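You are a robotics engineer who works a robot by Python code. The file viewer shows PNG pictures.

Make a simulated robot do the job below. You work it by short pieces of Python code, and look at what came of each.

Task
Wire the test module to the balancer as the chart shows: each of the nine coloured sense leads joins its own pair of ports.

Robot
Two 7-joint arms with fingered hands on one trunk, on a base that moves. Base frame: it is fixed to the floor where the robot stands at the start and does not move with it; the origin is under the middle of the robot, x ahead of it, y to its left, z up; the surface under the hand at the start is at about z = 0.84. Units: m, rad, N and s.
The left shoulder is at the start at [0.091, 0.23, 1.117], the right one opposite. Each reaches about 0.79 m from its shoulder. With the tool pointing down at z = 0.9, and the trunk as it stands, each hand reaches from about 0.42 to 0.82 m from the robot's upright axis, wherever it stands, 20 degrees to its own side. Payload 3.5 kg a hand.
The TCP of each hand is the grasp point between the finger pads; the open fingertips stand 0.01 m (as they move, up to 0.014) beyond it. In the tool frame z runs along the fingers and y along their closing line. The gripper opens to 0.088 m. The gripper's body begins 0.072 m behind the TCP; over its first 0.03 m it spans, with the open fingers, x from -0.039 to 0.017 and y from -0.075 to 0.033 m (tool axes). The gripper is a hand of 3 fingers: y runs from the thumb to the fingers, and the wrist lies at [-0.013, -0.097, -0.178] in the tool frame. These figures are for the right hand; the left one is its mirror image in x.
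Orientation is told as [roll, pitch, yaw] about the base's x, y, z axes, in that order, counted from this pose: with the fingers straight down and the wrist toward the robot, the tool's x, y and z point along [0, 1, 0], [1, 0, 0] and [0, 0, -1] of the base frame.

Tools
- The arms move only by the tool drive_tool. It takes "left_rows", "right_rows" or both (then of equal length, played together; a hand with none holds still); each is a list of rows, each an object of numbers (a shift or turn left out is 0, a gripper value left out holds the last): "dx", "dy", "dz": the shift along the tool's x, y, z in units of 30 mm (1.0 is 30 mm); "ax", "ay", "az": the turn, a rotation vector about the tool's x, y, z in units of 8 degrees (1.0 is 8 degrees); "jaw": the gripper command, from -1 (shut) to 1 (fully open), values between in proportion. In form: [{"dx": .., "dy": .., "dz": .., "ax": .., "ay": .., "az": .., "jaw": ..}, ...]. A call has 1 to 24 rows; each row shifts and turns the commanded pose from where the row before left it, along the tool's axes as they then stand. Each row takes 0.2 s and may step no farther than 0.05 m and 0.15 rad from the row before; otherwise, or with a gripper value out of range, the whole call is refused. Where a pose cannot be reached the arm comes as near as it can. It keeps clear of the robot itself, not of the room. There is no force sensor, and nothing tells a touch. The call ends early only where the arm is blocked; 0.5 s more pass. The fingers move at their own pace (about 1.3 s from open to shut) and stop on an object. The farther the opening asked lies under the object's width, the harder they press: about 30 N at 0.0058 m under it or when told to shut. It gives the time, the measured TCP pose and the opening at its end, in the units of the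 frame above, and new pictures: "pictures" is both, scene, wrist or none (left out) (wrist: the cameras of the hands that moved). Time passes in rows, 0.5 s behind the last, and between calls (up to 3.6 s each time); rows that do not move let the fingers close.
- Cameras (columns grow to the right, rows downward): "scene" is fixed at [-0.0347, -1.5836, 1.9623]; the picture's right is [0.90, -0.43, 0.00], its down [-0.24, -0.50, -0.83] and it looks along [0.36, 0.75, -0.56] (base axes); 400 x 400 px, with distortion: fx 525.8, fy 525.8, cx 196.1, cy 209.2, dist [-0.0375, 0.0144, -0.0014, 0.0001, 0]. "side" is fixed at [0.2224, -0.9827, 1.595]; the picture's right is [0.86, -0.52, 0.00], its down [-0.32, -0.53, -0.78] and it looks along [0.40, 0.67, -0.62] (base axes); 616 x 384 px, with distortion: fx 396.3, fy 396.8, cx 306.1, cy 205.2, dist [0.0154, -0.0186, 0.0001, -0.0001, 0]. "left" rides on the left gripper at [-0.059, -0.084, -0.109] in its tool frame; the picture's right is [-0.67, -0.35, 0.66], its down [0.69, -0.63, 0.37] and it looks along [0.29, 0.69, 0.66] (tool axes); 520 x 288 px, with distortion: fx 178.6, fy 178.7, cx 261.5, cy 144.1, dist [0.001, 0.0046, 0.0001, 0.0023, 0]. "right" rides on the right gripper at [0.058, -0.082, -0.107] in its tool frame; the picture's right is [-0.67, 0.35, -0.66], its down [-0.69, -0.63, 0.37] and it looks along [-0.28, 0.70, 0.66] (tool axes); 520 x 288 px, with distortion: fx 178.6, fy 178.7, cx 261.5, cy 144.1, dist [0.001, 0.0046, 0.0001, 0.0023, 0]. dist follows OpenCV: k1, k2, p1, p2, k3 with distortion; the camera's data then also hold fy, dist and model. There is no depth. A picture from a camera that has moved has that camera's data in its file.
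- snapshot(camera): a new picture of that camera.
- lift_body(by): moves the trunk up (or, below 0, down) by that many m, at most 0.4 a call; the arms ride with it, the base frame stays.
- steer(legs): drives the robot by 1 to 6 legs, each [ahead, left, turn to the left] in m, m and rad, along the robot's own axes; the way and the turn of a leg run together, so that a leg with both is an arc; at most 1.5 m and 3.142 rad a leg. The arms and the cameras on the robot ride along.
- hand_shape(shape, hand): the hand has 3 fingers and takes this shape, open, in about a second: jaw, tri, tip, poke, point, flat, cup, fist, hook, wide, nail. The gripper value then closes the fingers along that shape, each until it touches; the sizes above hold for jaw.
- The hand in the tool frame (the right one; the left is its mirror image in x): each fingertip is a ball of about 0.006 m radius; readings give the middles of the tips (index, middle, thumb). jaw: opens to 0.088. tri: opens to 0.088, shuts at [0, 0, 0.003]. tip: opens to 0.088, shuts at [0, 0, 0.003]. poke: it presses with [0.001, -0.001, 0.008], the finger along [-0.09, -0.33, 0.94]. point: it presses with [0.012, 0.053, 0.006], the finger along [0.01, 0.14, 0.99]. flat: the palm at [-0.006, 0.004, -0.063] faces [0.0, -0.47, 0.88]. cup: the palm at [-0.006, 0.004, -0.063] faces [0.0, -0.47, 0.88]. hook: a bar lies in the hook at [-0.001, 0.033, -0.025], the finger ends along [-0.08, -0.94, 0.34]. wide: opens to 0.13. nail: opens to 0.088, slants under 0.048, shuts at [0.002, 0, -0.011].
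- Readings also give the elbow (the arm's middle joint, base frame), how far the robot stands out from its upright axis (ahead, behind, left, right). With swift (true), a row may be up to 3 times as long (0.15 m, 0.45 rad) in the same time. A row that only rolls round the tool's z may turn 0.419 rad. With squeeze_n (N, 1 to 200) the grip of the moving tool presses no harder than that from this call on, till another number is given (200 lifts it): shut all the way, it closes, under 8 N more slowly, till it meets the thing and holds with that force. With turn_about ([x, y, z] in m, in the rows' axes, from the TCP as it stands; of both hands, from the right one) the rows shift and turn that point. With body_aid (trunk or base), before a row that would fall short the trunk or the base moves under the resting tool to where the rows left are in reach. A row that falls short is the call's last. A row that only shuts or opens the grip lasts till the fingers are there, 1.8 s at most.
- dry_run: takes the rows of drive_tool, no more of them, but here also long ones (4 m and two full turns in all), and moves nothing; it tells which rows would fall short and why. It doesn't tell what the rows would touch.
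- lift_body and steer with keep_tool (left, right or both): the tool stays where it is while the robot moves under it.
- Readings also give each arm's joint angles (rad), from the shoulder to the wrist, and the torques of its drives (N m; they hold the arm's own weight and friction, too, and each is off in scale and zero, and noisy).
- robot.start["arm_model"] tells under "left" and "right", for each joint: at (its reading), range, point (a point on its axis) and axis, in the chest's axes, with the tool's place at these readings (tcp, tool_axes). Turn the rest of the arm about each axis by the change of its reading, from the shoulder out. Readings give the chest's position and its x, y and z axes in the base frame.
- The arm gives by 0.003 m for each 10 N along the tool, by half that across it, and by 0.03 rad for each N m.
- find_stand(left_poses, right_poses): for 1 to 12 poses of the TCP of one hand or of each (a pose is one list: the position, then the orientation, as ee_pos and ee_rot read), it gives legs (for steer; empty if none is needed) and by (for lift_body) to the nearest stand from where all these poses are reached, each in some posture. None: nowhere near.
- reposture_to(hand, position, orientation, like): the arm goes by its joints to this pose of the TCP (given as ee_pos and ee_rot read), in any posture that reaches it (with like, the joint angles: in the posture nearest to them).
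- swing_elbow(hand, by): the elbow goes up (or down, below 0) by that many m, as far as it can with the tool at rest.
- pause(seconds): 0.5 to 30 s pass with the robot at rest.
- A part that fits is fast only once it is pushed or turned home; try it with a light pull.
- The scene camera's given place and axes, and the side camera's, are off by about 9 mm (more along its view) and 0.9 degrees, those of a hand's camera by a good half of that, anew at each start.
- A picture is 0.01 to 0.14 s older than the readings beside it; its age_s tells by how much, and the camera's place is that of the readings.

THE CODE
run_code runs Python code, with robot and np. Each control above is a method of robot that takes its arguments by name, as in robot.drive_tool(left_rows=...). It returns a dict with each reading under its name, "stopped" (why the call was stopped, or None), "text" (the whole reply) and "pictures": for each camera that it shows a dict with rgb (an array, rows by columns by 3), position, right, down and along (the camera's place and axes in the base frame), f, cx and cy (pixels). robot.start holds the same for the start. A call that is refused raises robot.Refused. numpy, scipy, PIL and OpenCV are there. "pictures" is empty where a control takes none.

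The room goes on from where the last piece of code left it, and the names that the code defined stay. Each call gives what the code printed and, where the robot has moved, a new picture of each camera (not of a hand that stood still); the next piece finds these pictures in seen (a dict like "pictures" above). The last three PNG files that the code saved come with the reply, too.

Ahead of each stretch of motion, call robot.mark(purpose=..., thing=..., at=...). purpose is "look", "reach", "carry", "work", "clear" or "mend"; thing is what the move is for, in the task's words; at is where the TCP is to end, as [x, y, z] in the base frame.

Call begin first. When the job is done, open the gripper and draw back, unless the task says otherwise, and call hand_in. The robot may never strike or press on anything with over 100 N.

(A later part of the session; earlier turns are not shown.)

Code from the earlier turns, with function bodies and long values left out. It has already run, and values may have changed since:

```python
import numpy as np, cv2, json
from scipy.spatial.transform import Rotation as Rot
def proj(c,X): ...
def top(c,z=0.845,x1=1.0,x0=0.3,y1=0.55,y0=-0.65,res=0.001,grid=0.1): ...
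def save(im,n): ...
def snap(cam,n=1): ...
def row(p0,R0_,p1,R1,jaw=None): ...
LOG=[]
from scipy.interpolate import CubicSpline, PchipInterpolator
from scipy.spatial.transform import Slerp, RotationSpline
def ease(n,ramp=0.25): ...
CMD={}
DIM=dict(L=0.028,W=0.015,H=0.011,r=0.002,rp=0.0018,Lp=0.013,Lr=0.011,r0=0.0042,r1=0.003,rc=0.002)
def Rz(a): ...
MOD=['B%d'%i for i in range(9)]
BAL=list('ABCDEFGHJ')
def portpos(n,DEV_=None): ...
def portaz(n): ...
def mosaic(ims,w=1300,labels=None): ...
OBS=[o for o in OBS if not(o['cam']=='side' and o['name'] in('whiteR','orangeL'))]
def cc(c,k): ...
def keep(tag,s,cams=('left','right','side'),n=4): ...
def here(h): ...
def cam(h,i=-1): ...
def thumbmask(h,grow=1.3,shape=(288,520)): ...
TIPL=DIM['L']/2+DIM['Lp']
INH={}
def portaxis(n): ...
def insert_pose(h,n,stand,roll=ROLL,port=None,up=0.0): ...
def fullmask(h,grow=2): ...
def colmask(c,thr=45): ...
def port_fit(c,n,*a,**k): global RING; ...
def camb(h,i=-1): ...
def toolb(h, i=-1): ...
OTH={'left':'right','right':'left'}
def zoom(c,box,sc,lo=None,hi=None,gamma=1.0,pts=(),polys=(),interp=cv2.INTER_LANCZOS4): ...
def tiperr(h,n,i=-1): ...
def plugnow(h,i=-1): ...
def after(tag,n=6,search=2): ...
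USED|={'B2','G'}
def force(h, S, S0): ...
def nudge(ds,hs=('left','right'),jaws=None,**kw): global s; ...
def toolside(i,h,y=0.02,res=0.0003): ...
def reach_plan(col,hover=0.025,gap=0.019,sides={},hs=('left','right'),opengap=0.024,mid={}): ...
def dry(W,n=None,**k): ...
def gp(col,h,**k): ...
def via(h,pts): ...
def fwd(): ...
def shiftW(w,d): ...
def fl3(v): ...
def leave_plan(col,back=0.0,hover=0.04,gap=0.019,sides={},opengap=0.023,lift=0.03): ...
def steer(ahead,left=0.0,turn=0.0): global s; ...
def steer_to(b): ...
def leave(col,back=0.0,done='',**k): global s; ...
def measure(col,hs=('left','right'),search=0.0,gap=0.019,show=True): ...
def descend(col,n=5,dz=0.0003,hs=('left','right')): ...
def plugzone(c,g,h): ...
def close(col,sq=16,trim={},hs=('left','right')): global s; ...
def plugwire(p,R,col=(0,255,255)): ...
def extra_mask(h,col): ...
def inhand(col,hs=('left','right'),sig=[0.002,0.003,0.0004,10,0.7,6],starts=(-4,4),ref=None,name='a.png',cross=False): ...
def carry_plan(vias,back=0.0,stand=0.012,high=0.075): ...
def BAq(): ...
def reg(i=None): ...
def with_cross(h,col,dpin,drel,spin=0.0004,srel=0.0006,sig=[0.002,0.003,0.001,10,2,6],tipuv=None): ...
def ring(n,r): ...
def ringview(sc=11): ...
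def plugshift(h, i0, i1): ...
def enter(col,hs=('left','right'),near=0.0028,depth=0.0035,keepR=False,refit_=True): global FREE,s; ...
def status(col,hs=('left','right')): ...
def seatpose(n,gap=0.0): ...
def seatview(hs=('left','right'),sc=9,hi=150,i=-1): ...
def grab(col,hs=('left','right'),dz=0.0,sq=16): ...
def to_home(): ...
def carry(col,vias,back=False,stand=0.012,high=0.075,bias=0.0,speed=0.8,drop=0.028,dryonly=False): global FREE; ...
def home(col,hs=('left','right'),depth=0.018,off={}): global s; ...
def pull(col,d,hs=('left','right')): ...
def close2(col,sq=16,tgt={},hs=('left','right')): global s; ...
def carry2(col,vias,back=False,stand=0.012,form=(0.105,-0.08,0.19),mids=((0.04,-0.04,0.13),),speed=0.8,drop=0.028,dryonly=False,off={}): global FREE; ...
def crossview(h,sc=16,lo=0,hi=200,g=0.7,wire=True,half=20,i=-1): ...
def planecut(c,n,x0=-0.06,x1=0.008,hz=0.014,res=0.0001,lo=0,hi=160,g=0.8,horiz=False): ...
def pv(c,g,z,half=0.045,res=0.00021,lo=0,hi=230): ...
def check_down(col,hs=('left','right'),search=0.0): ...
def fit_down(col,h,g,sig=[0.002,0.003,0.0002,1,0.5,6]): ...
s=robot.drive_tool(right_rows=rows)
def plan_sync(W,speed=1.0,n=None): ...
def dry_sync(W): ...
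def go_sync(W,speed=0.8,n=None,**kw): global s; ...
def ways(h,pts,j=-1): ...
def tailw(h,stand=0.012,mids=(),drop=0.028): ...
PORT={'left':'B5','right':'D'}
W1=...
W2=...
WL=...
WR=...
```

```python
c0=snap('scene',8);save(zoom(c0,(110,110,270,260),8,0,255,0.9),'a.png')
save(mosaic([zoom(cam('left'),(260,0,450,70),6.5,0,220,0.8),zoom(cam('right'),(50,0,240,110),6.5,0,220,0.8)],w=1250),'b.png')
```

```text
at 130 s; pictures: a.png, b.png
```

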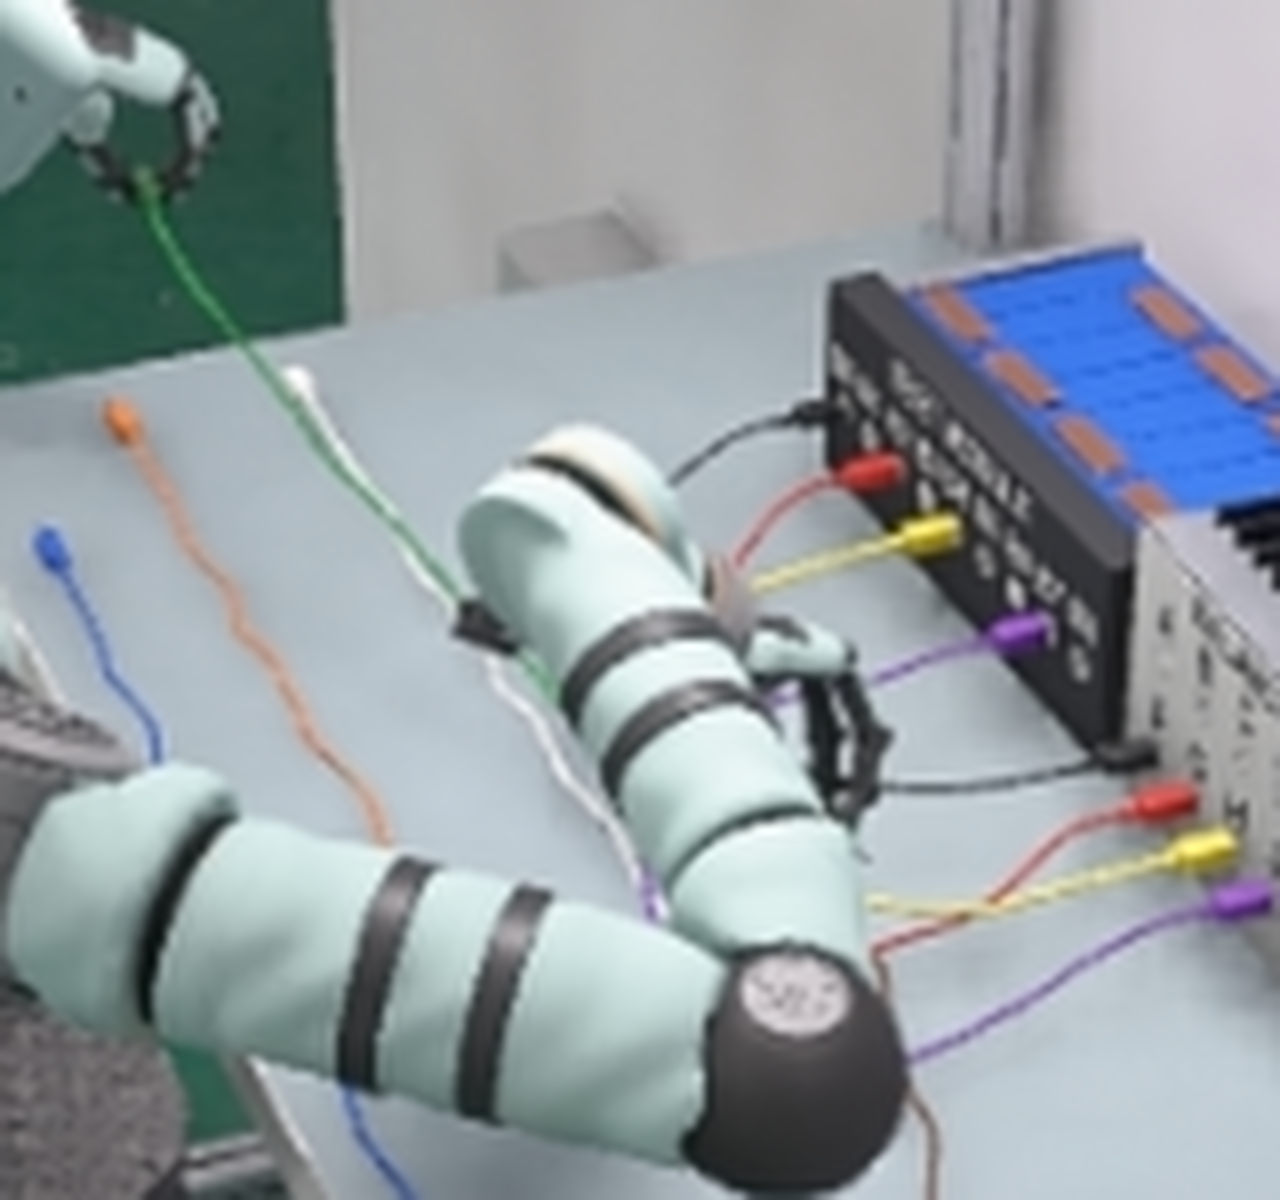

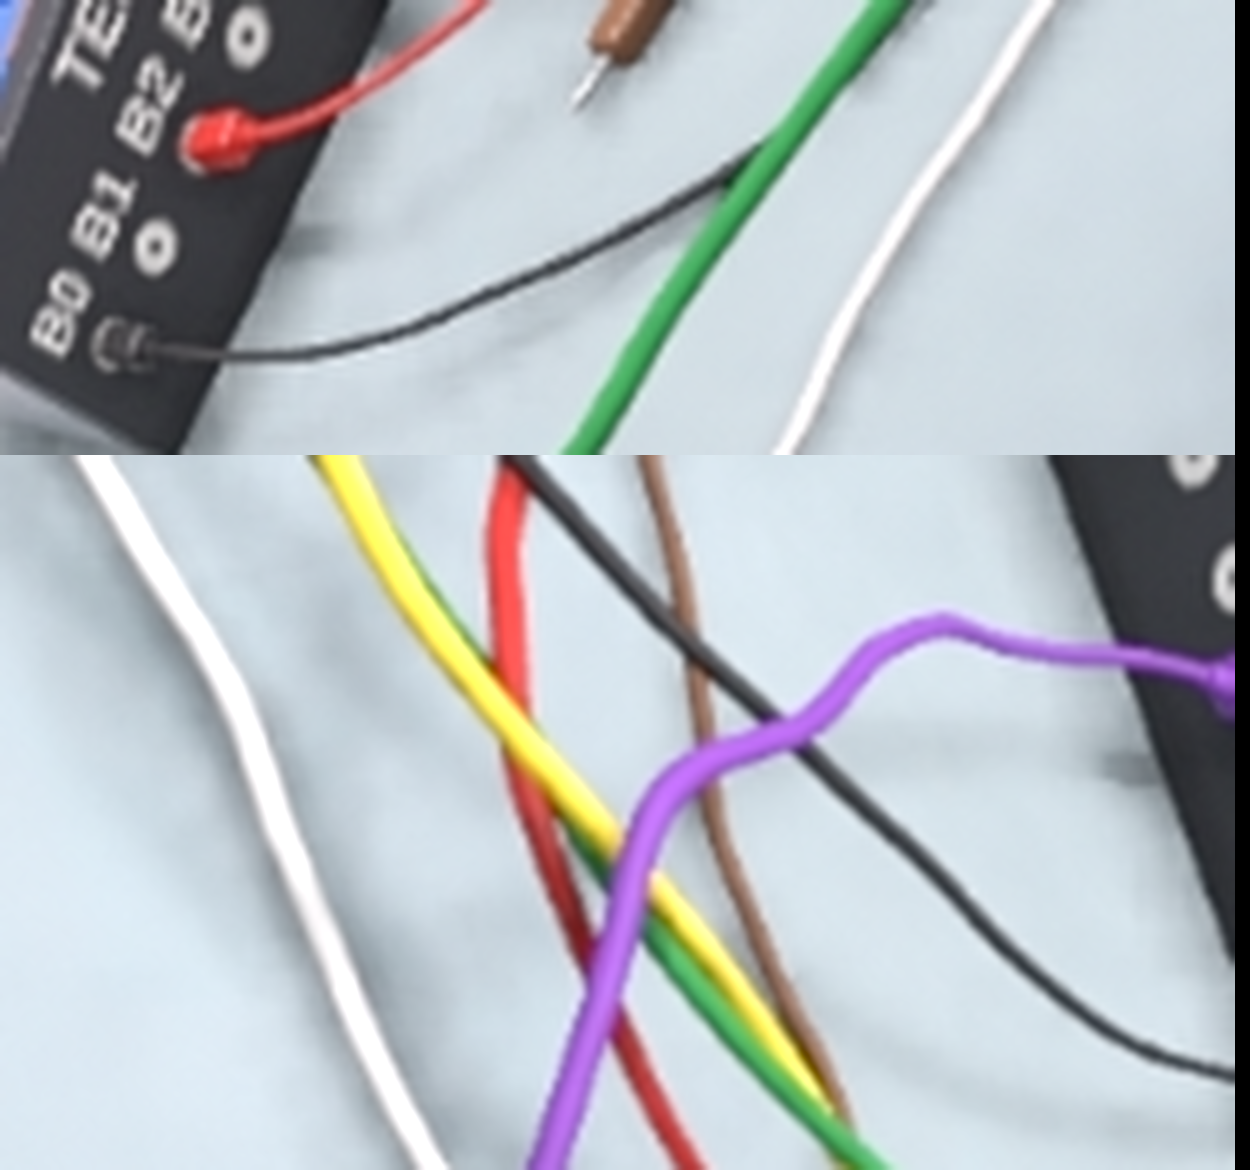

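```python
W={'left':[(*here('left')[:2],-1)]+WL[4:],'right':[(*here('right')[:2],-1)]+WR[4:]}
if dry_sync(W):
    go_sync(W,speed=0.75);print('chest',s['chest position']);after('pre_green',n=10,search=3);FREE=s
    inhand('green',cross=True)
    save(top(cc(LOG[-1]['pics']['side'],'side'),x1=1.0,x0=0.35),'b.png')
```

```text
every row is in reach
separation [0.599 0.594 0.584 0.569 0.55  0.527 0.5   0.473 0.446 0.42  0.397 0.376 0.358 0.342 0.327 0.313 0.304 0.3   0.3   0.302 0.304 0.305 0.306 0.307 0.307]
rows 23 stopped None
chest [0.2321, -0.0932, 1.0929]
60 pre_green left fused [0.8399 0.0024 0.8923] err mm [-0.3  1.4 -0.8] mrad [0. 4. 5.]
60 pre_green right fused [ 0.822  -0.301   0.9405] err mm [1.5 0.9 0.7] mrad [ 6. -3. -1.]
ports seen [('r', 'B8'), ('r', 'E')]
left B5 tip along/left/up mm [-12.38   1.54  -0.89] axis yaw/pitch deg [ 0.3 -0.3]
right D tip along/left/up mm [-10.1    1.1    1.28] axis yaw/pitch deg [-0.1  0.1]
left gap 0.0124 [[-0.0044, 0.0108, 0.0038], [0.0087, 0.0107, 0.0014], [0.0015, -0.0089, 0.0018]]
left x [ 0.64  0.31  0.02 -5.21  0.01 -1.99 -0.1 ] tipsd [0.55 1.03 0.5 ] rms 2.8 in tool [4.5 0.1 6.3] [0.965 0.031 0.259] tip [31.   0.9 13.4]
right gap 0.0048 [[0.0051, 0.0081, 0.0034], [-0.0105, 0.0088, 0.0029], [-0.0004, -0.0114, 0.0036]]
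right x [ 0.33 -0.01  0.02  2.73  0.03  1.31 -0.16] tipsd [0.58 1.24 0.51] rms 3.6 in tool [-4.1 -2.6  6.4] [-0.964  0.069  0.257] tip [-30.5  -0.7  13.5]
at 136 s; pictures: scene, right, left, side, a.png, b.png
```

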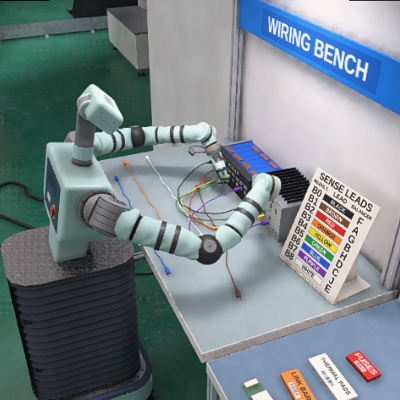

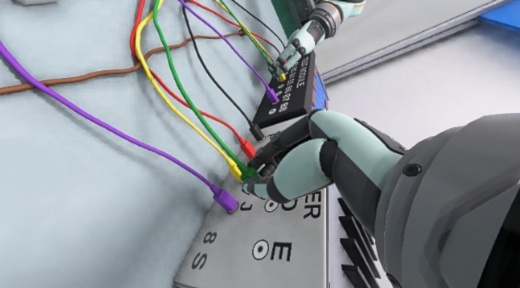

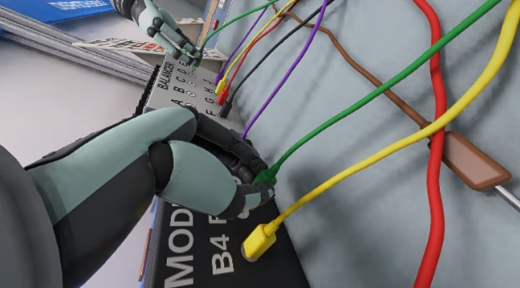

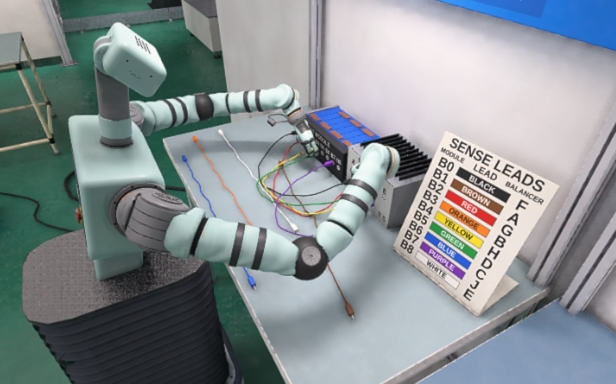

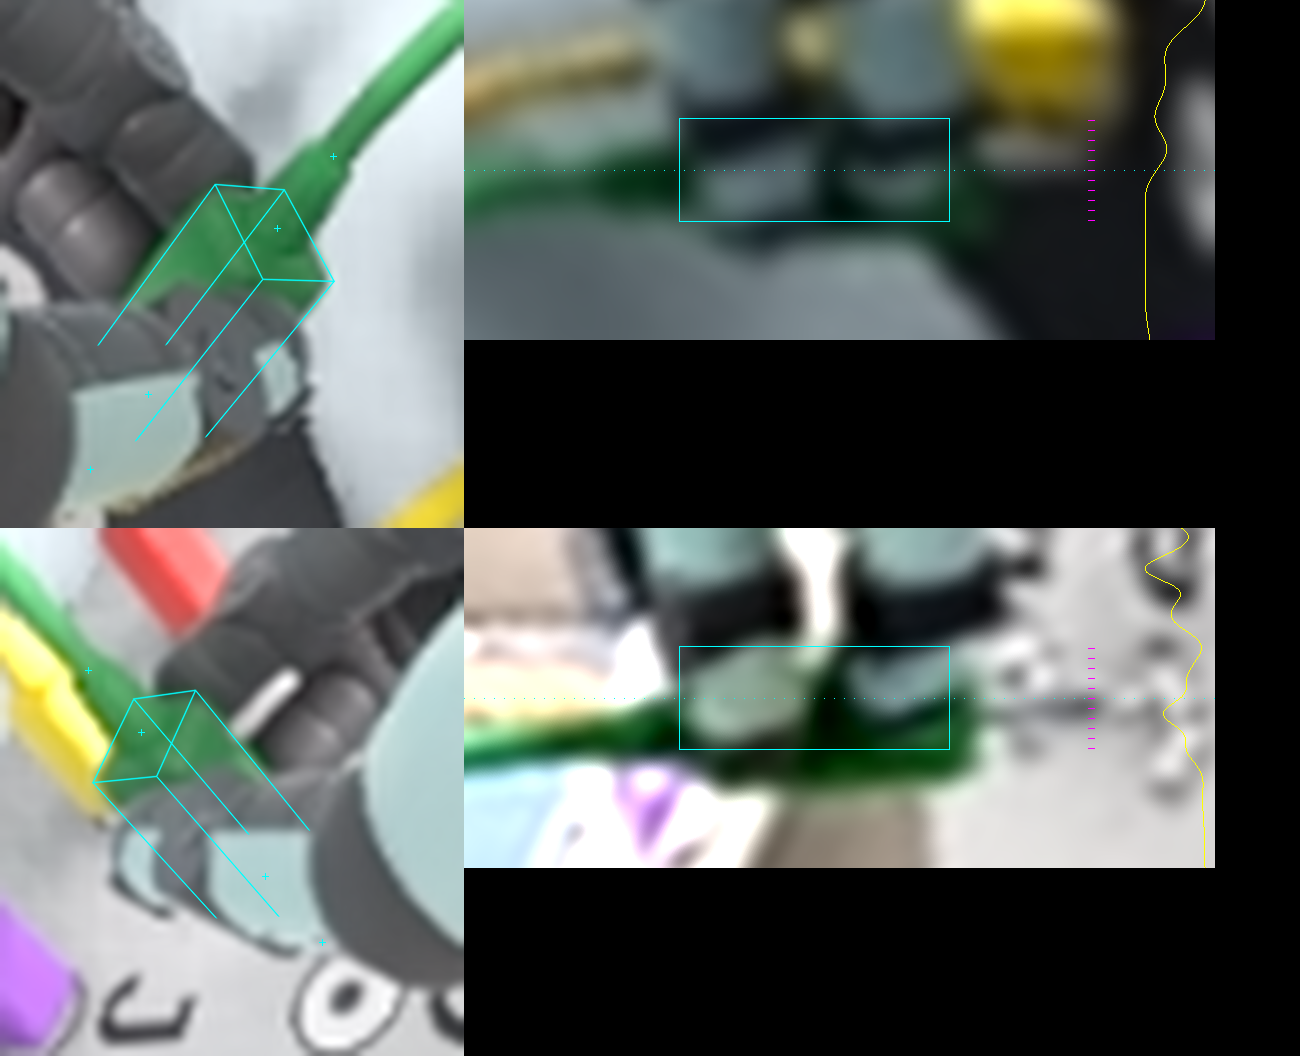

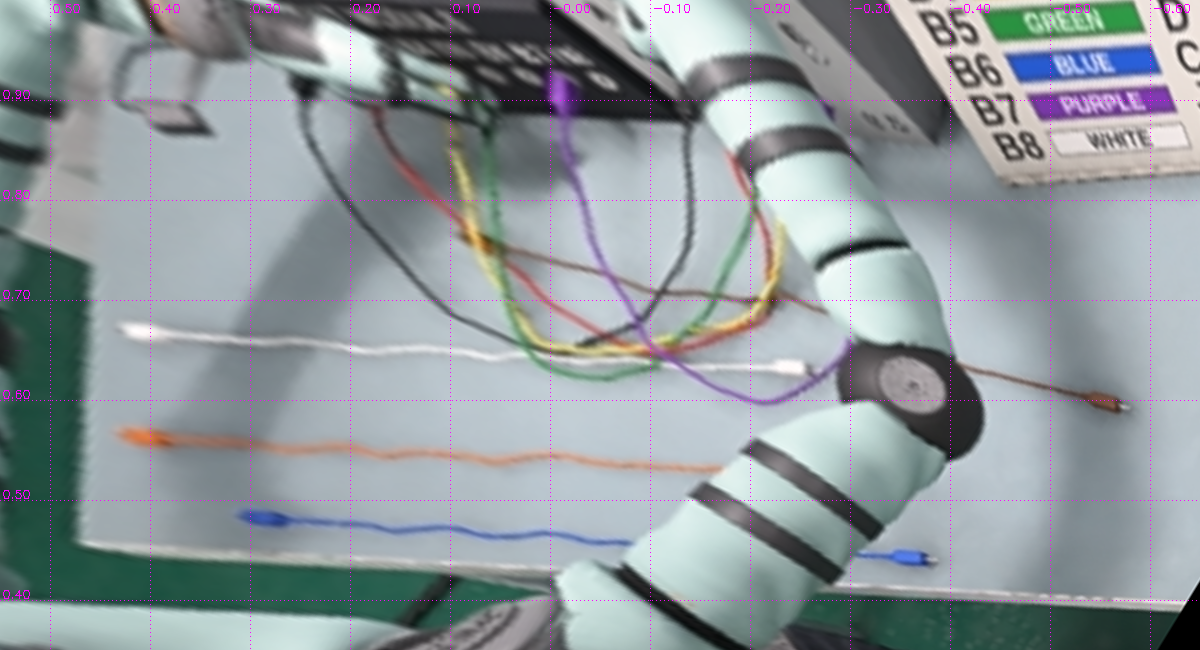

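```python
def crossview(h,sc=16,lo=0,hi=200,g=0.7,wire=True,half=20,i=-1):
    p,R=plugnow(h,i);c=camb(OTH[h],i);u=proj(c,p+R[:,0]*0.010);box=(u[0]-half,u[1]-half,u[0]+half,u[1]+half)
    L,W_,H=DIM['L']/2,DIM['W']/2,0.005
    P=lambda *a:p+R@np.array(a)
    polys=[([P(-L,y,z),P(L,y,z)],(0,255,255)) for y in(-W_,W_) for z in(-H,H)]+[([P(L,-W_,-H),P(L,W_,-H),P(L,W_,H),P(L,-W_,H),P(L,-W_,-H)],(0,255,255)),([P(L,0,0),P(TIPL,0,0)],(255,0,0)),([P(-L,0,0),P(-L-0.012,0,0)],(255,0,0))]+[(ring(n,0.0082),(255,0,255)) for n in MOD+BAL]
    return zoom(c,box,sc,lo,hi,g,polys=polys if wire else [])
save(mosaic([crossview(h,wire=w,g=0.8,hi=190) for h in('left','right') for w in(False,True)]),'a.png');save(ringview(),'b.png')
```

```text
at 136 s; pictures: a.png, b.png
```

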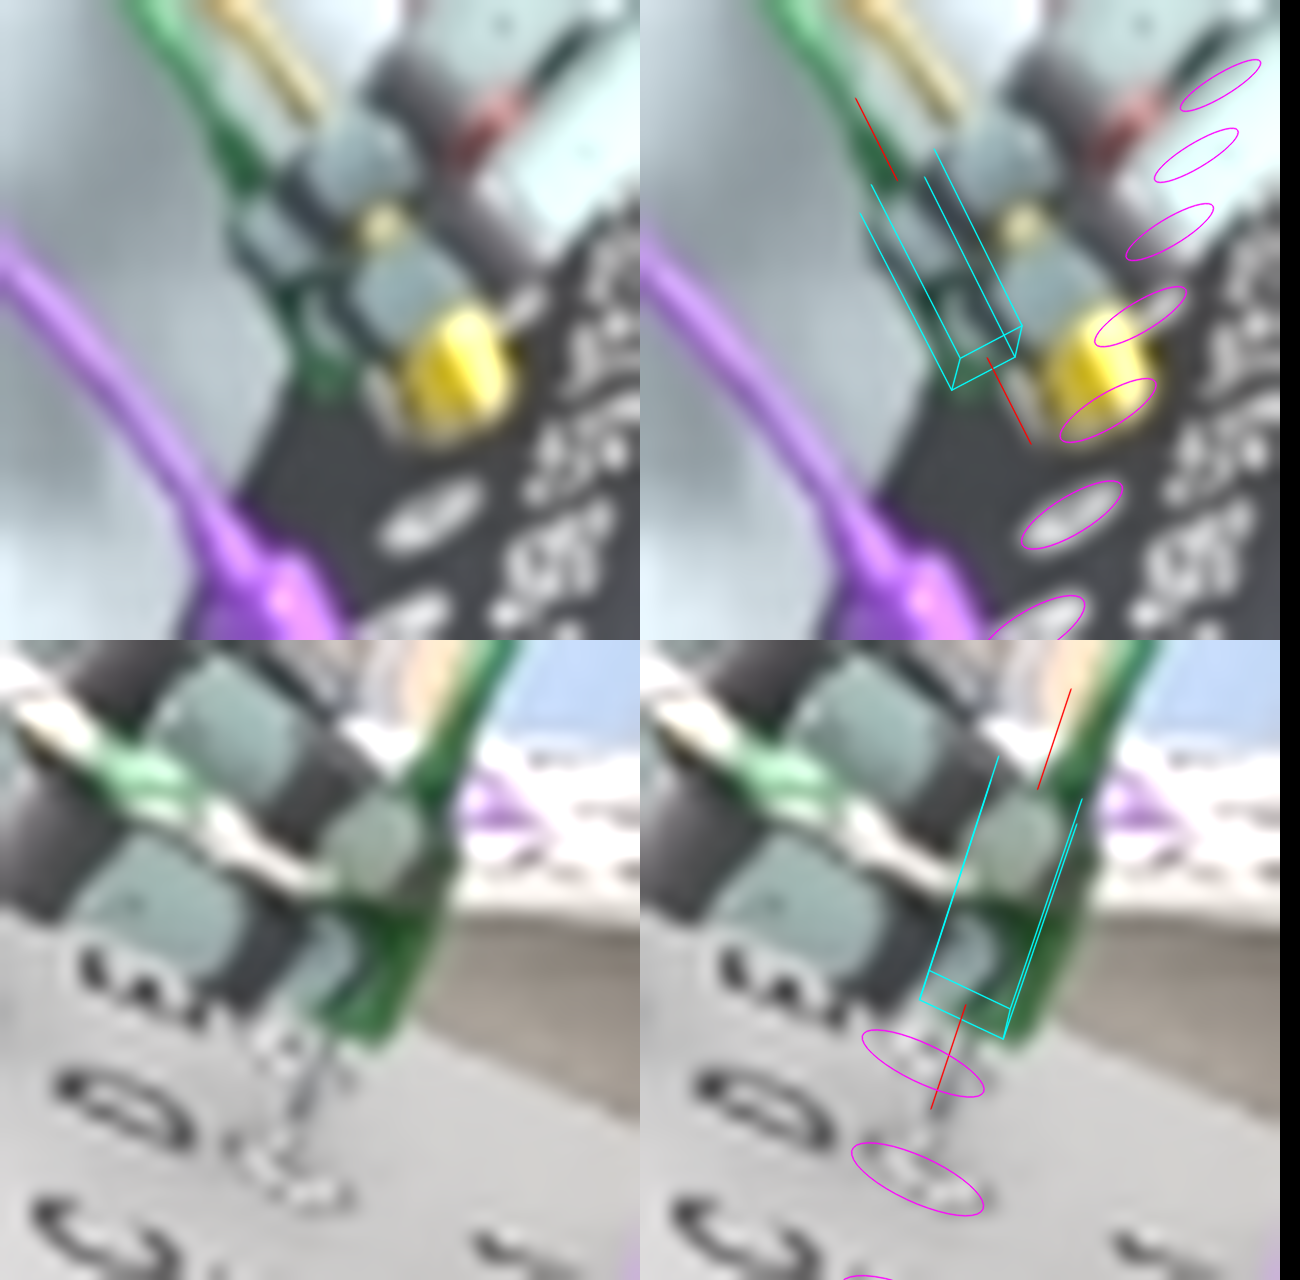

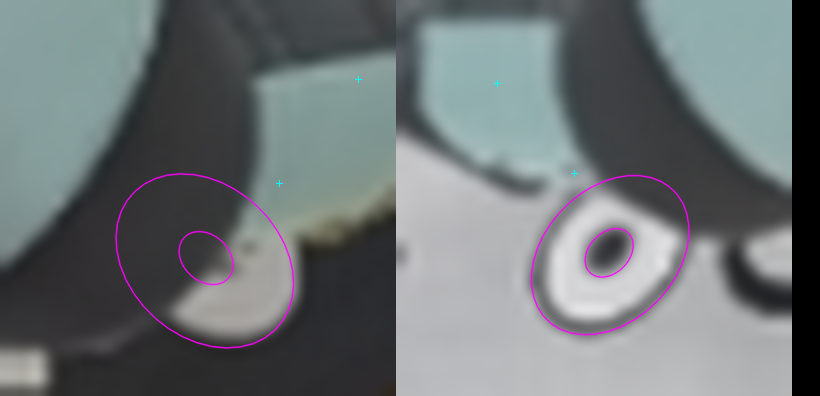

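```python
i=len(LOG)-1;c=cam('left',i);m=fullmask('left',1)|colmask(c)
for n in ['B5','A','B','C','D','E']:
    r=port_fit(c,n,search=2,mask=m if n!='B5' else thumbmask('left')|colmask(c)|fullmask('left',0))
    print(n,None if not r else ((r['uv']-proj(c,portpos(n))).round(2),round(r['q'],2),round(r['frac'],2),r['n']))
c=cam('right',i);m=fullmask('right',1)|colmask(c)
for n in ['B5','B6','B8','D','E']:
    r=port_fit(c,n,search=2,mask=m)
    print(n,None if not r else ((r['uv']-proj(c,portpos(n))).round(2),round(r['q'],2),round(r['frac'],2),r['n']))
c=cam('left',i);save(zoom(c,(150,55,215,125),16,0,220,0.9,polys=[(ring(n,0.0082),(255,0,255)) for n in BAL]),'a.png')
```

```text
B5 (array([ 0.63, -0.85]), np.float64(0.0), np.float64(0.13), 42)
A (array([1.84, 0.94]), np.float64(0.1), np.float64(0.24), 18)
B (array([ 0.66, -0.44]), np.float64(0.18), np.float64(0.96), 52)
C (array([ 0.69, -0.69]), np.float64(0.18), np.float64(0.98), 41)
D (array([ 0.68, -0.36]), np.float64(0.43), np.float64(1.0), 32)
E None
B5 None
B6 (array([-0.46,  0.12]), np.float64(0.01), np.float64(0.65), 17)
B8 (array([-0.28, -0.16]), np.float64(0.03), np.float64(0.97), 38)
D (array([-0.62, -0.24]), np.float64(0.04), np.float64(0.48), 122)
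E (array([-0.91, -0.19]), np.float64(0.04), np.float64(1.01), 438)
at 136 s; pictures: a.png
```

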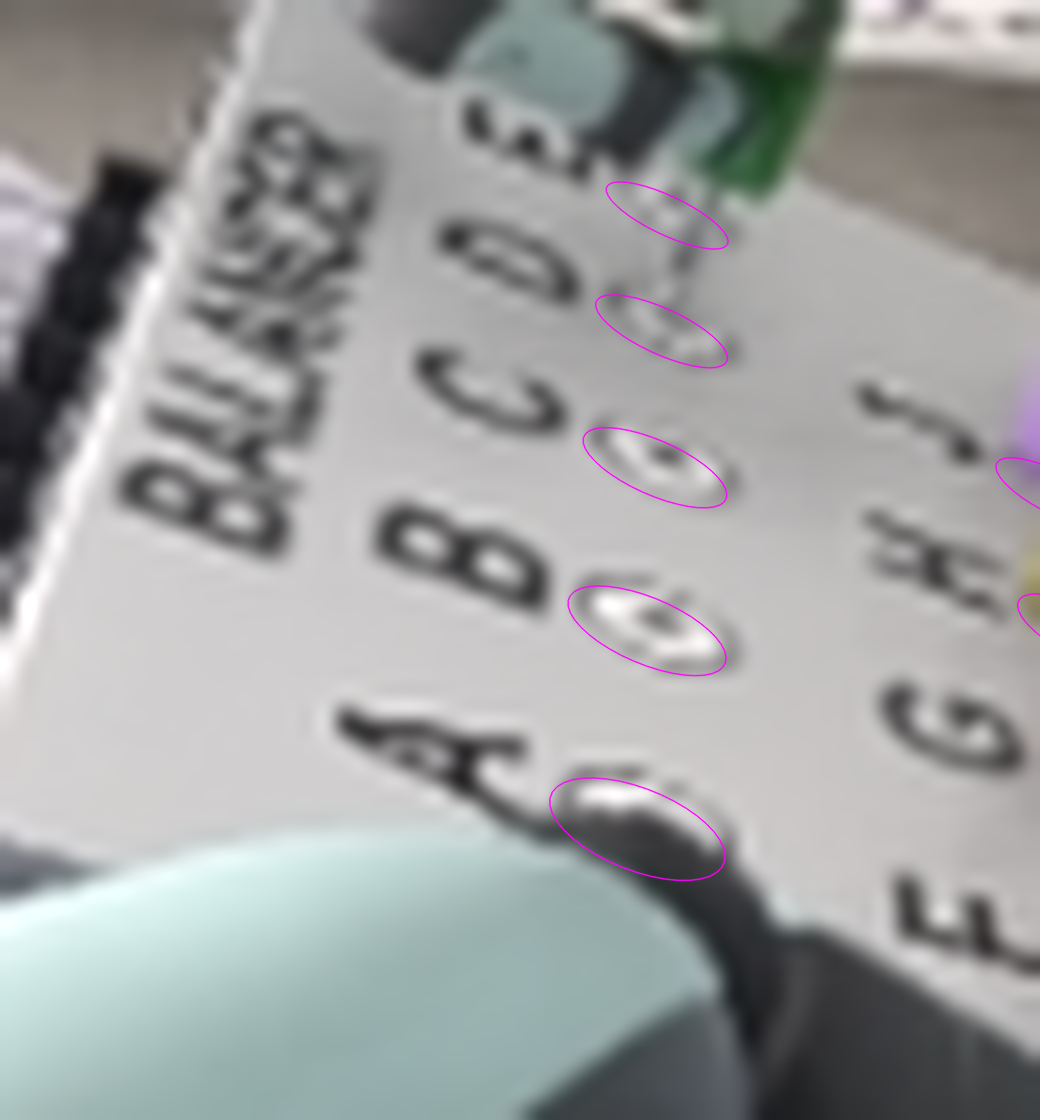

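```python
def addports2(i,h,search=2):
    global OBS
    OBS=[o for o in OBS if not(o['i']==i and o['cam']==h and o['name'] in MOD+BAL)]
    c=cam(h,i);cm=colmask(c);m=fullmask(h,1)|cm;out=[]
    for n in MOD+BAL:
        if n in USED:continue
        u=proj(c,portpos(n));dist=np.linalg.norm(portpos(n)-c['position'])
        if not(3<u[0]<516 and 3<u[1]<284) or dist>0.42:continue
        own=(n==PORT[h])
        if not own and (m[int(u[1]),int(u[0])] or n==PORT[OTH[h]]):continue
        r=port_fit(c,n,search=search if dist<0.25 else min(search,2),mask=(thumbmask(h)|cm|fullmask(h,0)) if own else m)
        if not r: continue
        ok=(r['q']<0.06 and r['n']>35) if own else ((r['q']<0.1 and r['frac']>0.55 and r['n']>25) or (n in BAL and r['q']<0.25 and r['frac']>0.9 and r['n']>30))
        if ok: OBS.append(dict(i=i,cam=h,name=n,uv=r['uv'],sig=0.12 if (r['frac']>0.9 and r['q']<0.1) else 0.25));out.append('%s(%.1f,%.1f)'%(n,*(r['uv']-u)))
    print('ports',h,' '.join(out))
def after(tag,n=6,search=2,new=True):
    if new: L=keep(tag,s,n=n)
    for h in('left','right'): addports2(len(LOG)-1,h,search=search)
    BAq()
    for h in PORT: tiperr(h,PORT[h])
after('',new=False)
inhand('green',cross=True);save(ringview(),'b.png')
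```

```text
ports left B5(0.6,-0.8) B(0.7,-0.4) C(0.7,-0.7)
ports right B8(-0.3,-0.2) D(-0.6,-0.2) E(-0.9,-0.2)
left B5 tip along/left/up mm [-11.01   1.29  -0.37] axis yaw/pitch deg [-1.6 -0.1]
right D tip along/left/up mm [-9.76  1.71  1.3 ] axis yaw/pitch deg [1.2 0.2]
left gap 0.0124 [[-0.0044, 0.0108, 0.0038], [0.0087, 0.0107, 0.0014], [0.0015, -0.0089, 0.0018]]
left x [ 0.64  0.31  0.02 -5.21  0.01 -1.99 -0.1 ] tipsd [0.55 1.03 0.5 ] rms 2.8 in tool [4.5 0.1 6.3] [0.965 0.031 0.259] tip [31.   0.9 13.4]
right gap 0.0048 [[0.0051, 0.0081, 0.0034], [-0.0105, 0.0088, 0.0029], [-0.0004, -0.0114, 0.0036]]
right x [ 0.33 -0.01  0.02  2.73  0.03  1.31 -0.16] tipsd [0.58 1.24 0.51] rms 3.6 in tool [-4.1 -2.6  6.4] [-0.964  0.069  0.257] tip [-30.5  -0.7  13.5]
at 136 s; pictures: a.png, b.png
```

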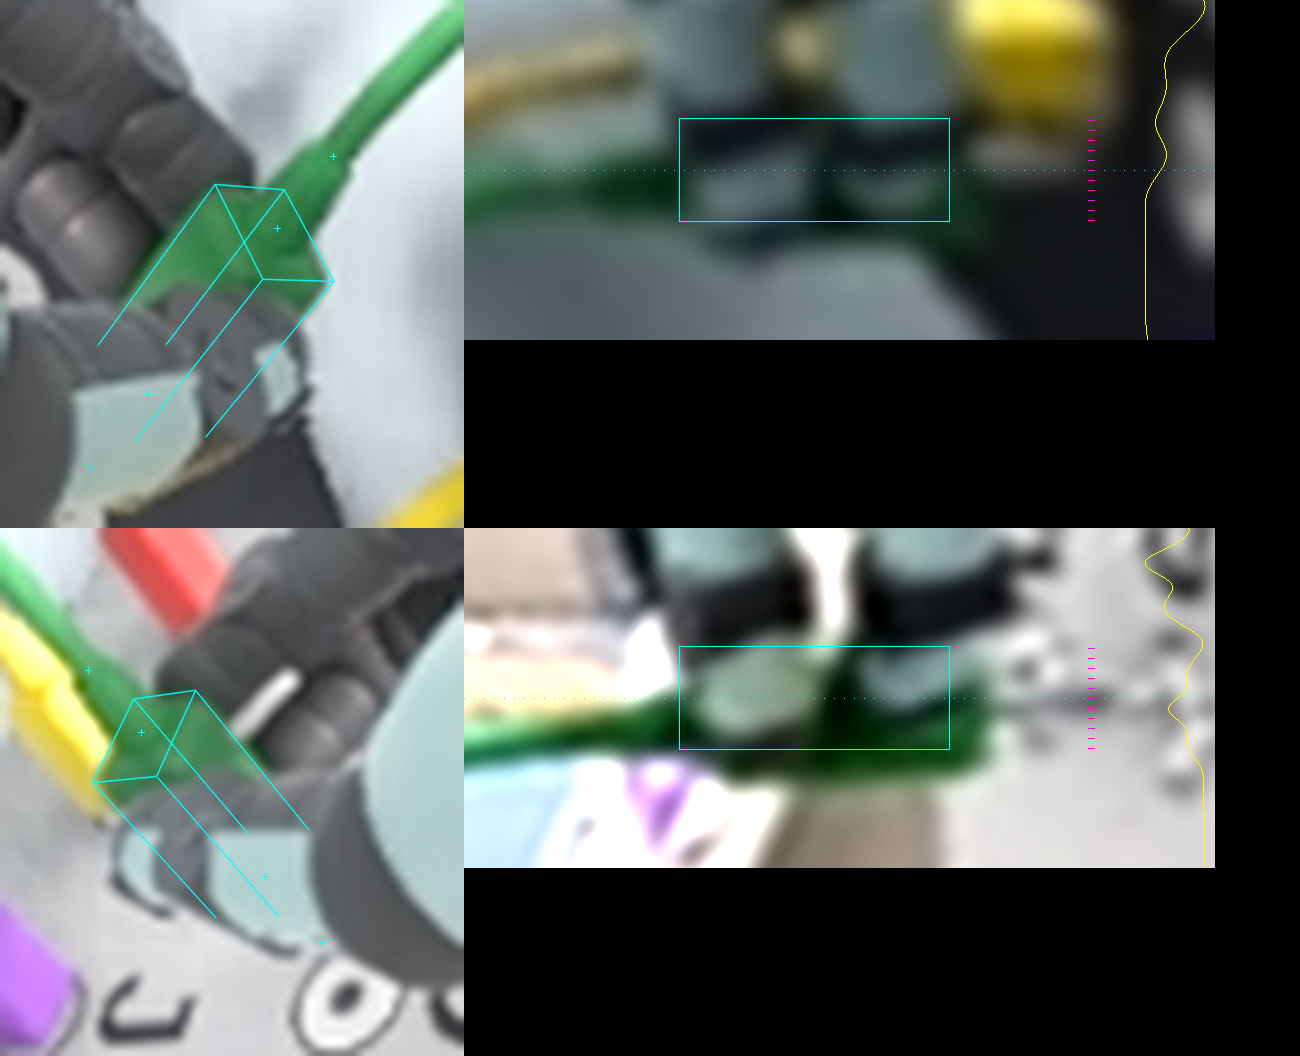

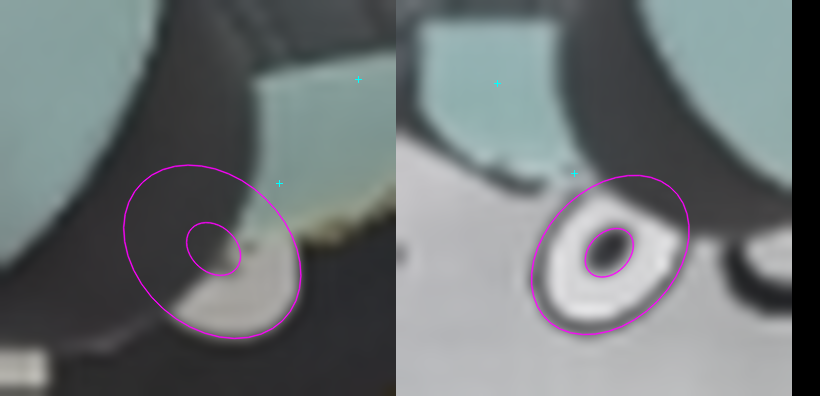

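```python
with_cross('left','green',0.7,-1.1,sig=[0.002,0.003,0.0015,10,4,6])
with_cross('right','green',-0.4,-3.2,sig=[0.002,0.003,0.002,10,4,6])
enter('green')
```

```text
left x [ 0.54 -0.16 -0.15 -2.08 -1.9   1.31 -0.07] tipsd [0.52 0.87 0.43] rms 2.8 in tool [5.  0.2 6.6] [0.974 0.006 0.229] tip [31.7  0.4 12.9]
left B5 tip along/left/up mm [-10.48   1.85   0.3 ] axis yaw/pitch deg [-0.   1.6]
right x [ 1.73  1.41 -1.58  0.28 -3.31 -2.14 -0.13] tipsd [0.53 1.15 0.47] rms 3.6 in tool [-5.3 -1.   8.4] [-0.979  0.032  0.202] tip [-32.1  -0.2  13.9]
right D tip along/left/up mm [-8.11  2.13  1.33] axis yaw/pitch deg [-1.2  3.3]
left B5 tip along/left/up mm [-10.48   1.85   0.3 ] axis yaw/pitch deg [-0.   1.6]
right D tip along/left/up mm [-8.11  2.13  1.33] axis yaw/pitch deg [-1.2  3.3]
61 near_green left fused [ 0.8475 -0.0022  0.8931] err mm [-0.8 -2.6 -0.3] mrad [ 3.  0. -3.]
61 near_green right fused [ 0.8272 -0.3041  0.9406] err mm [-0.7  0.2 -1.1] mrad [-2.  3.  3.]
ports left B5(-0.2,-1.1) A(0.1,-0.5) B(0.1,-0.4)
ports right B8(-0.1,-0.5) D(-0.7,-1.2) E(-0.9,-1.5)
left B5 tip along/left/up mm [-3.2  -2.   -0.32] axis yaw/pitch deg [-0.2 -0. ]
right D tip along/left/up mm [-2.6  -0.43 -0.68] axis yaw/pitch deg [ 0.2 -0.1]
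left x [-0.    0.04 -0.   -0.11  0.01  0.16 -0.07] tipsd [0.39 0.72 0.24] rms 2.7 in tool [5.  0.2 6.6] [0.973 0.003 0.229] tip [31.7  0.3 12.9]
right x [ 0.01  0.02  0.    0.21  0.02 -0.21 -0.21] tipsd [0.44 0.79 0.24] rms 3.6 in tool [-5.3 -1.   8.4] [-0.979  0.028  0.202] tip [-32.1  -0.2  13.9]
left B5 tip along/left/up mm [-3.2  -1.95 -0.33] axis yaw/pitch deg [-0.1 -0. ]
right D tip along/left/up mm [-2.59 -0.48 -0.69] axis yaw/pitch deg [ 0.1 -0.1]
62 in_green left fused [0.8546 0.0014 0.8936] err mm [-0.   1.3  0.2] mrad [ 1. -1.  0.]
62 in_green right fused [ 0.8331 -0.3045  0.9405] err mm [-1.1  0.5 -1.2] mrad [2. 1. 2.]
ports left A(0.2,0.2) C(0.1,-0.1)
ports right B8(-0.2,-0.1) E(-1.2,-0.9)
left B5 tip along/left/up mm [3.38 1.21 0.45] axis yaw/pitch deg [-0.  0.]
right D tip along/left/up mm [ 2.91  0.08 -0.41] axis yaw/pitch deg [ 0.2 -0.2]
left force [ 2.2 -1.1 -1.3] [[-0.0061, 0.0103, 0.0019], [0.0102, 0.0106, 0.0023], [-0.001, -0.0097, 0.0012]]
right force [ 2.6 -0.8 -0.5] [[0.0051, 0.0081, 0.0034], [-0.0105, 0.0088, 0.0029], [-0.0004, -0.0114, 0.0036]]
at 138 s; pictures: scene, right, left, side, a.png
```

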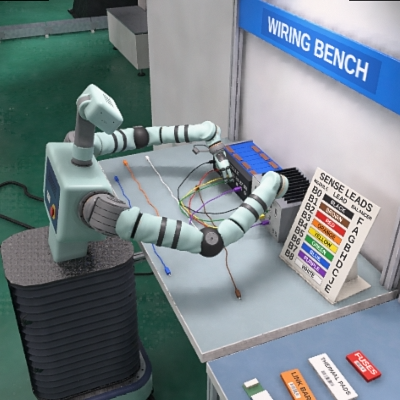

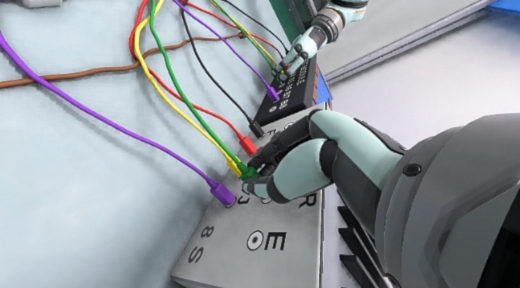

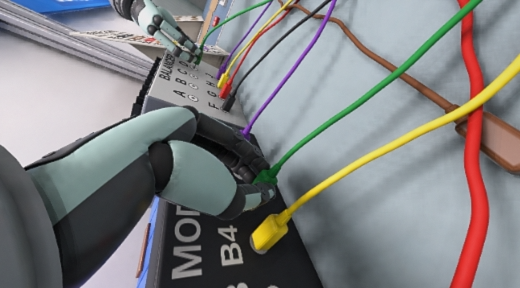

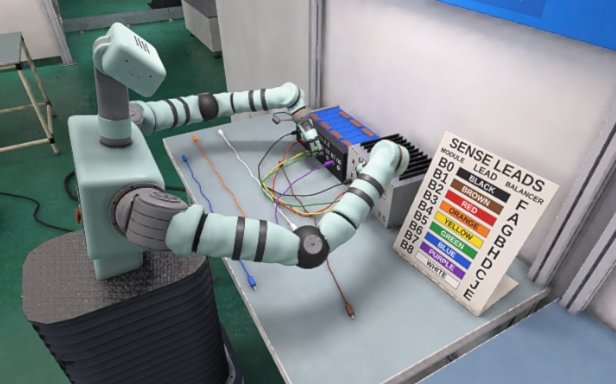

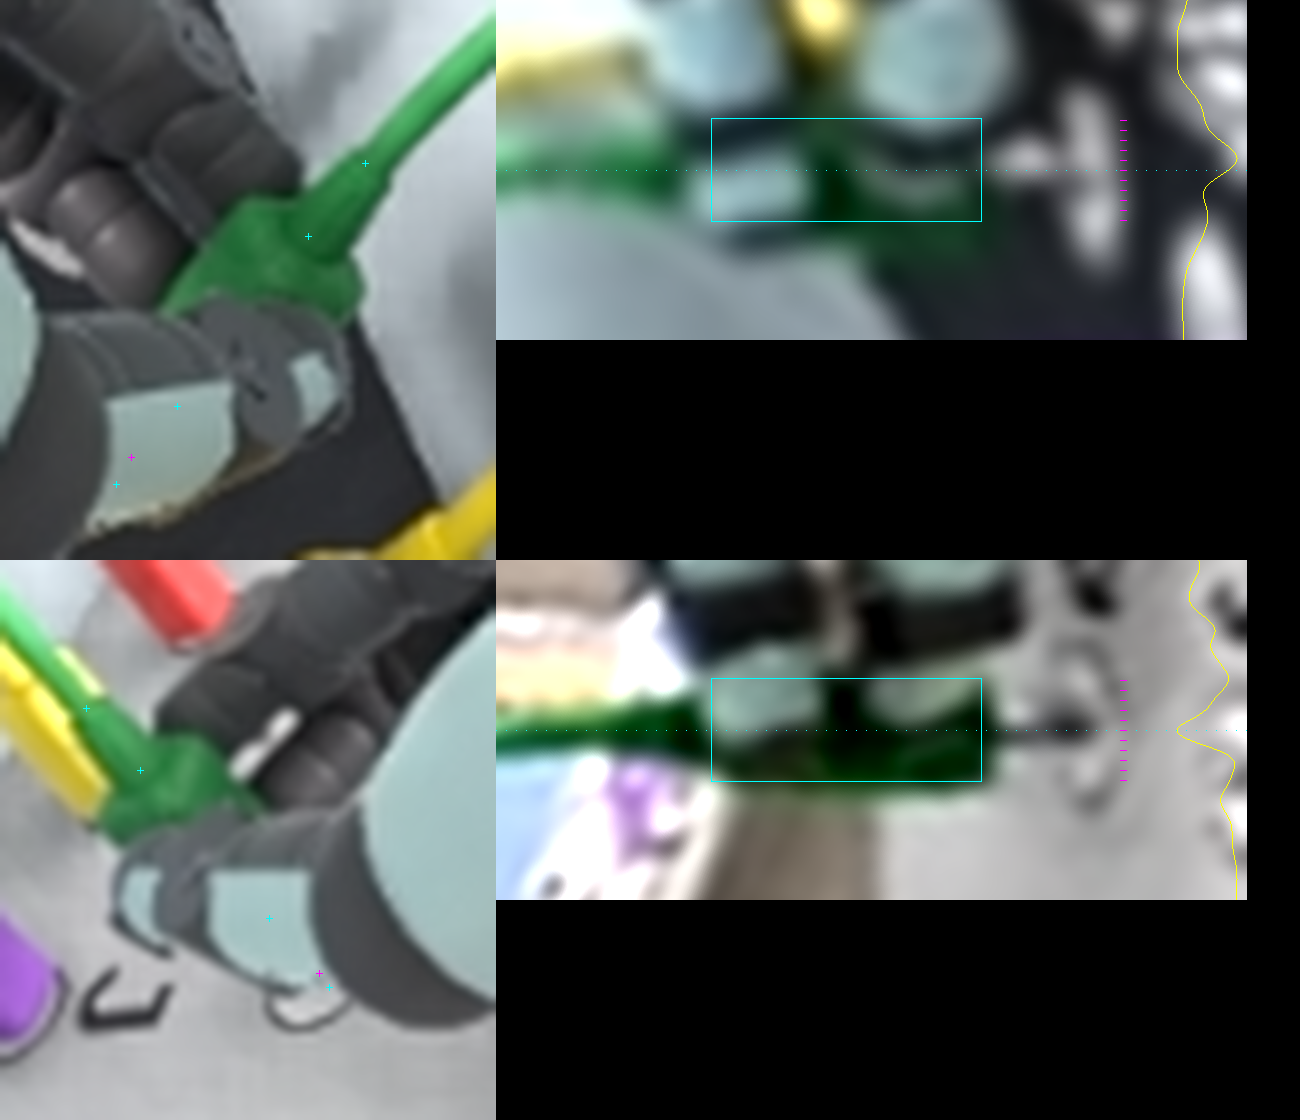

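```python
def home(col,hs=('left','right'),depth=0.0195,sag=0.0015):
    global s
    rows={}
    for h in hs:
        p,R=toolb(h);pc,Rc=INH[h];tip=pc+Rc[:,0]*TIPL;n=PORT[h];out=[]
        for d,dz in zip([0.0048,0.0075,0.0105,0.014,0.017,depth],[0,0.2,0.4,0.7,1,1]):
            q=portpos(n)+Rz(portaz(n))@[d,0,-0.0003-sag*dz]-R@tip;out.append(row(p,R,q,R,-1));p=q
        CMD[h]=(p,R,-1);rows[h+'_rows']=out
    s=robot.drive_tool(**rows,squeeze_n=200);after('home_'+col);r=status(col,hs);save(seat2(hs),'a.png');return r
def seat2(hs=('left','right'),i=-1):
    return mosaic([planecut(camb(k,i),PORT[h],res=0.00011,hi=200) for h in hs for k in(OTH[h],h)],w=1240)
r=home('green')
```

```text
63 home_green left fused [ 0.8663 -0.0021  0.8939] err mm [-4.3 -1.3  2.4] mrad [-1. -1. -4.]
63 home_green right fused [ 0.8447 -0.3053  0.9409] err mm [-5.3  1.5  0.9] mrad [0. 1. 2.]
ports left A(0.2,-0.4) B(0.3,-0.4)
ports right B8(-0.1,-0.0) A(-0.3,0.1) E(-1.1,-0.7)
left B5 tip along/left/up mm [15.69 -1.49  0.71] axis yaw/pitch deg [-0.2  0.1]
right D tip along/left/up mm [14.45  0.77 -0.11] axis yaw/pitch deg [ 0.4 -0.2]
left force [11.5  0.6 -1.9] [[-0.0069, 0.0101, 0.0027], [0.0114, 0.0097, 0.0026], [-0.0018, -0.0094, 0.0024]]
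B5 gap mm -0.14 [-0.2  0.2 -2.7  1.1  1.6] roll -13 rms 2.9
right force [12.1 -1.6 -1. ] [[0.0051, 0.0081, 0.0034], [-0.009, 0.0089, 0.0024], [0.0006, -0.0105, 0.0029]]
D gap mm 0.95 [ 0.1  0.1  2.   1.5 -1.6] roll 10 rms 3.8
at 140 s; pictures: scene, right, left, side, a.png
```

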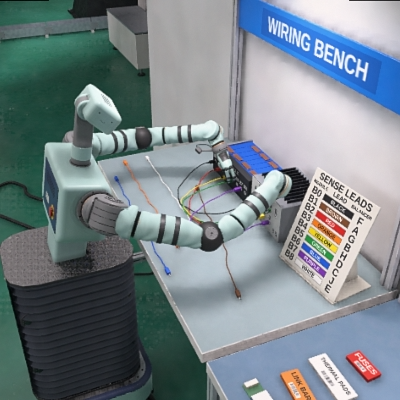

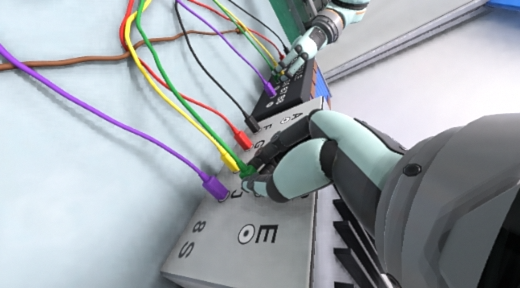

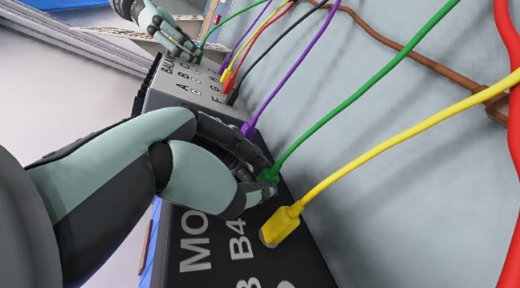

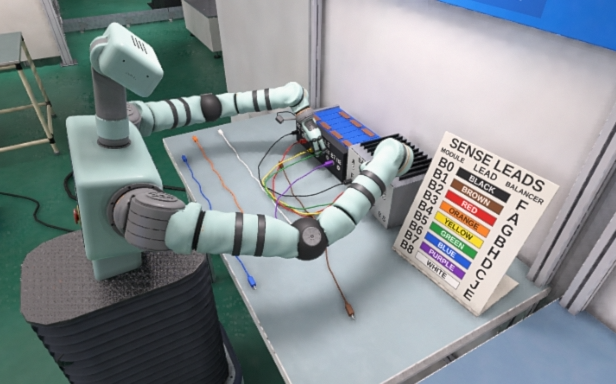

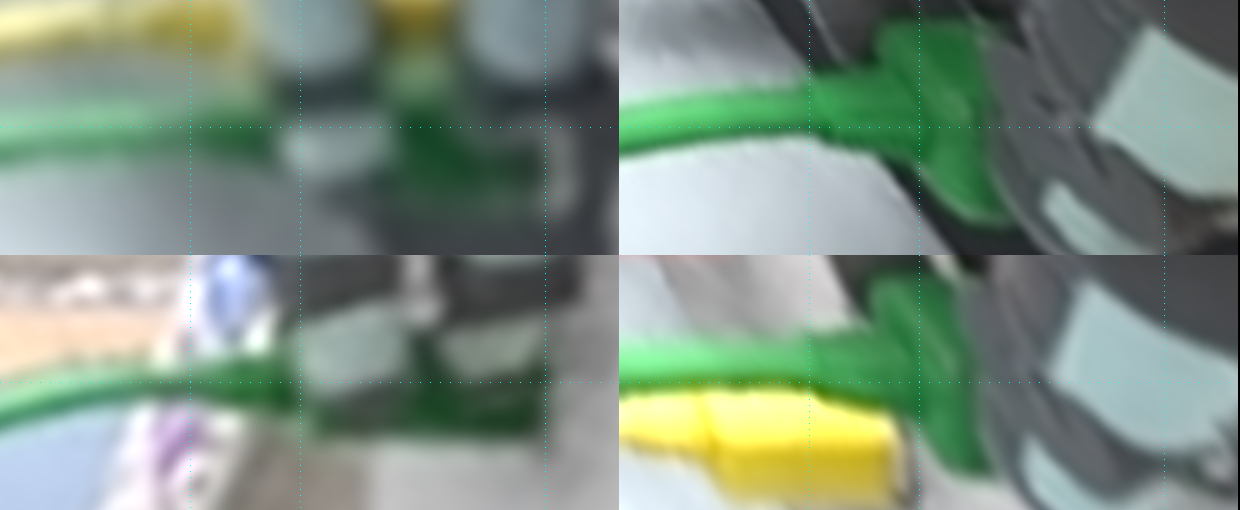

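```python
def pull(col,d,hs=('left','right')):
    nudge({h:[-d[h]*0.55,-d[h]*0.45] for h in hs},hs=hs);after('pull_'+col);r=status(col,hs)
    for h in hs: print(h,'lag mm %.1f'%((toolb(h)[0]-CMD[h][0])@portaxis(PORT[h])*1000))
    save(seat2(hs),'a.png');return r
r=pull('green',{'left':0.010,'right':0.0098})
save(mosaic([planecut(camb('right'),n,res=0.00011,hi=200) for n in('J','H','G','F','B7')]+[planecut(camb('left'),n,res=0.00011,hi=200) for n in('B4','F','G','H','J')],w=1240),'b.png')
```

```text
64 pull_green left fused [ 0.8639 -0.0017  0.8924] err mm [ 3.2 -1.4  0.9] mrad [-2. -2.  3.]
64 pull_green right fused [ 0.8425 -0.3056  0.9398] err mm [ 2.2  0.2 -0.2] mrad [-1.  0. -2.]
ports left A(-0.5,0.0) B(-0.4,0.1) C(-0.4,-0.1)
ports right B8(-0.3,-0.1) A(-0.3,-0.1) E(-0.9,-0.5)
left B5 tip along/left/up mm [12.58 -1.17 -1.26] axis yaw/pitch deg [0.1 0.2]
right D tip along/left/up mm [12.34  0.23 -1.41] axis yaw/pitch deg [ 0.1 -0.2]
left force [-6.  -2.1 -5.8] [[-0.0058, 0.0093, 0.002], [0.0114, 0.0097, 0.0026], [0.0014, -0.0091, 0.0019]]
B5 gap mm 0.90 [ 0.1 -0.1 -7.3 -0.7 -1.2] roll -20 rms 3.0
right force [-2.3  2.2 -4.7] [[0.0051, 0.0081, 0.0034], [-0.0098, 0.0083, 0.0028], [-0.0008, -0.0107, 0.0034]]
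D gap mm 1.79 [-0.1 -0.1 -2.7 -0.3  0.7] roll 7 rms 3.9
left lag mm 3.1
right lag mm 2.6
at 141 s; pictures: scene, left, side, a.png, b.png
```

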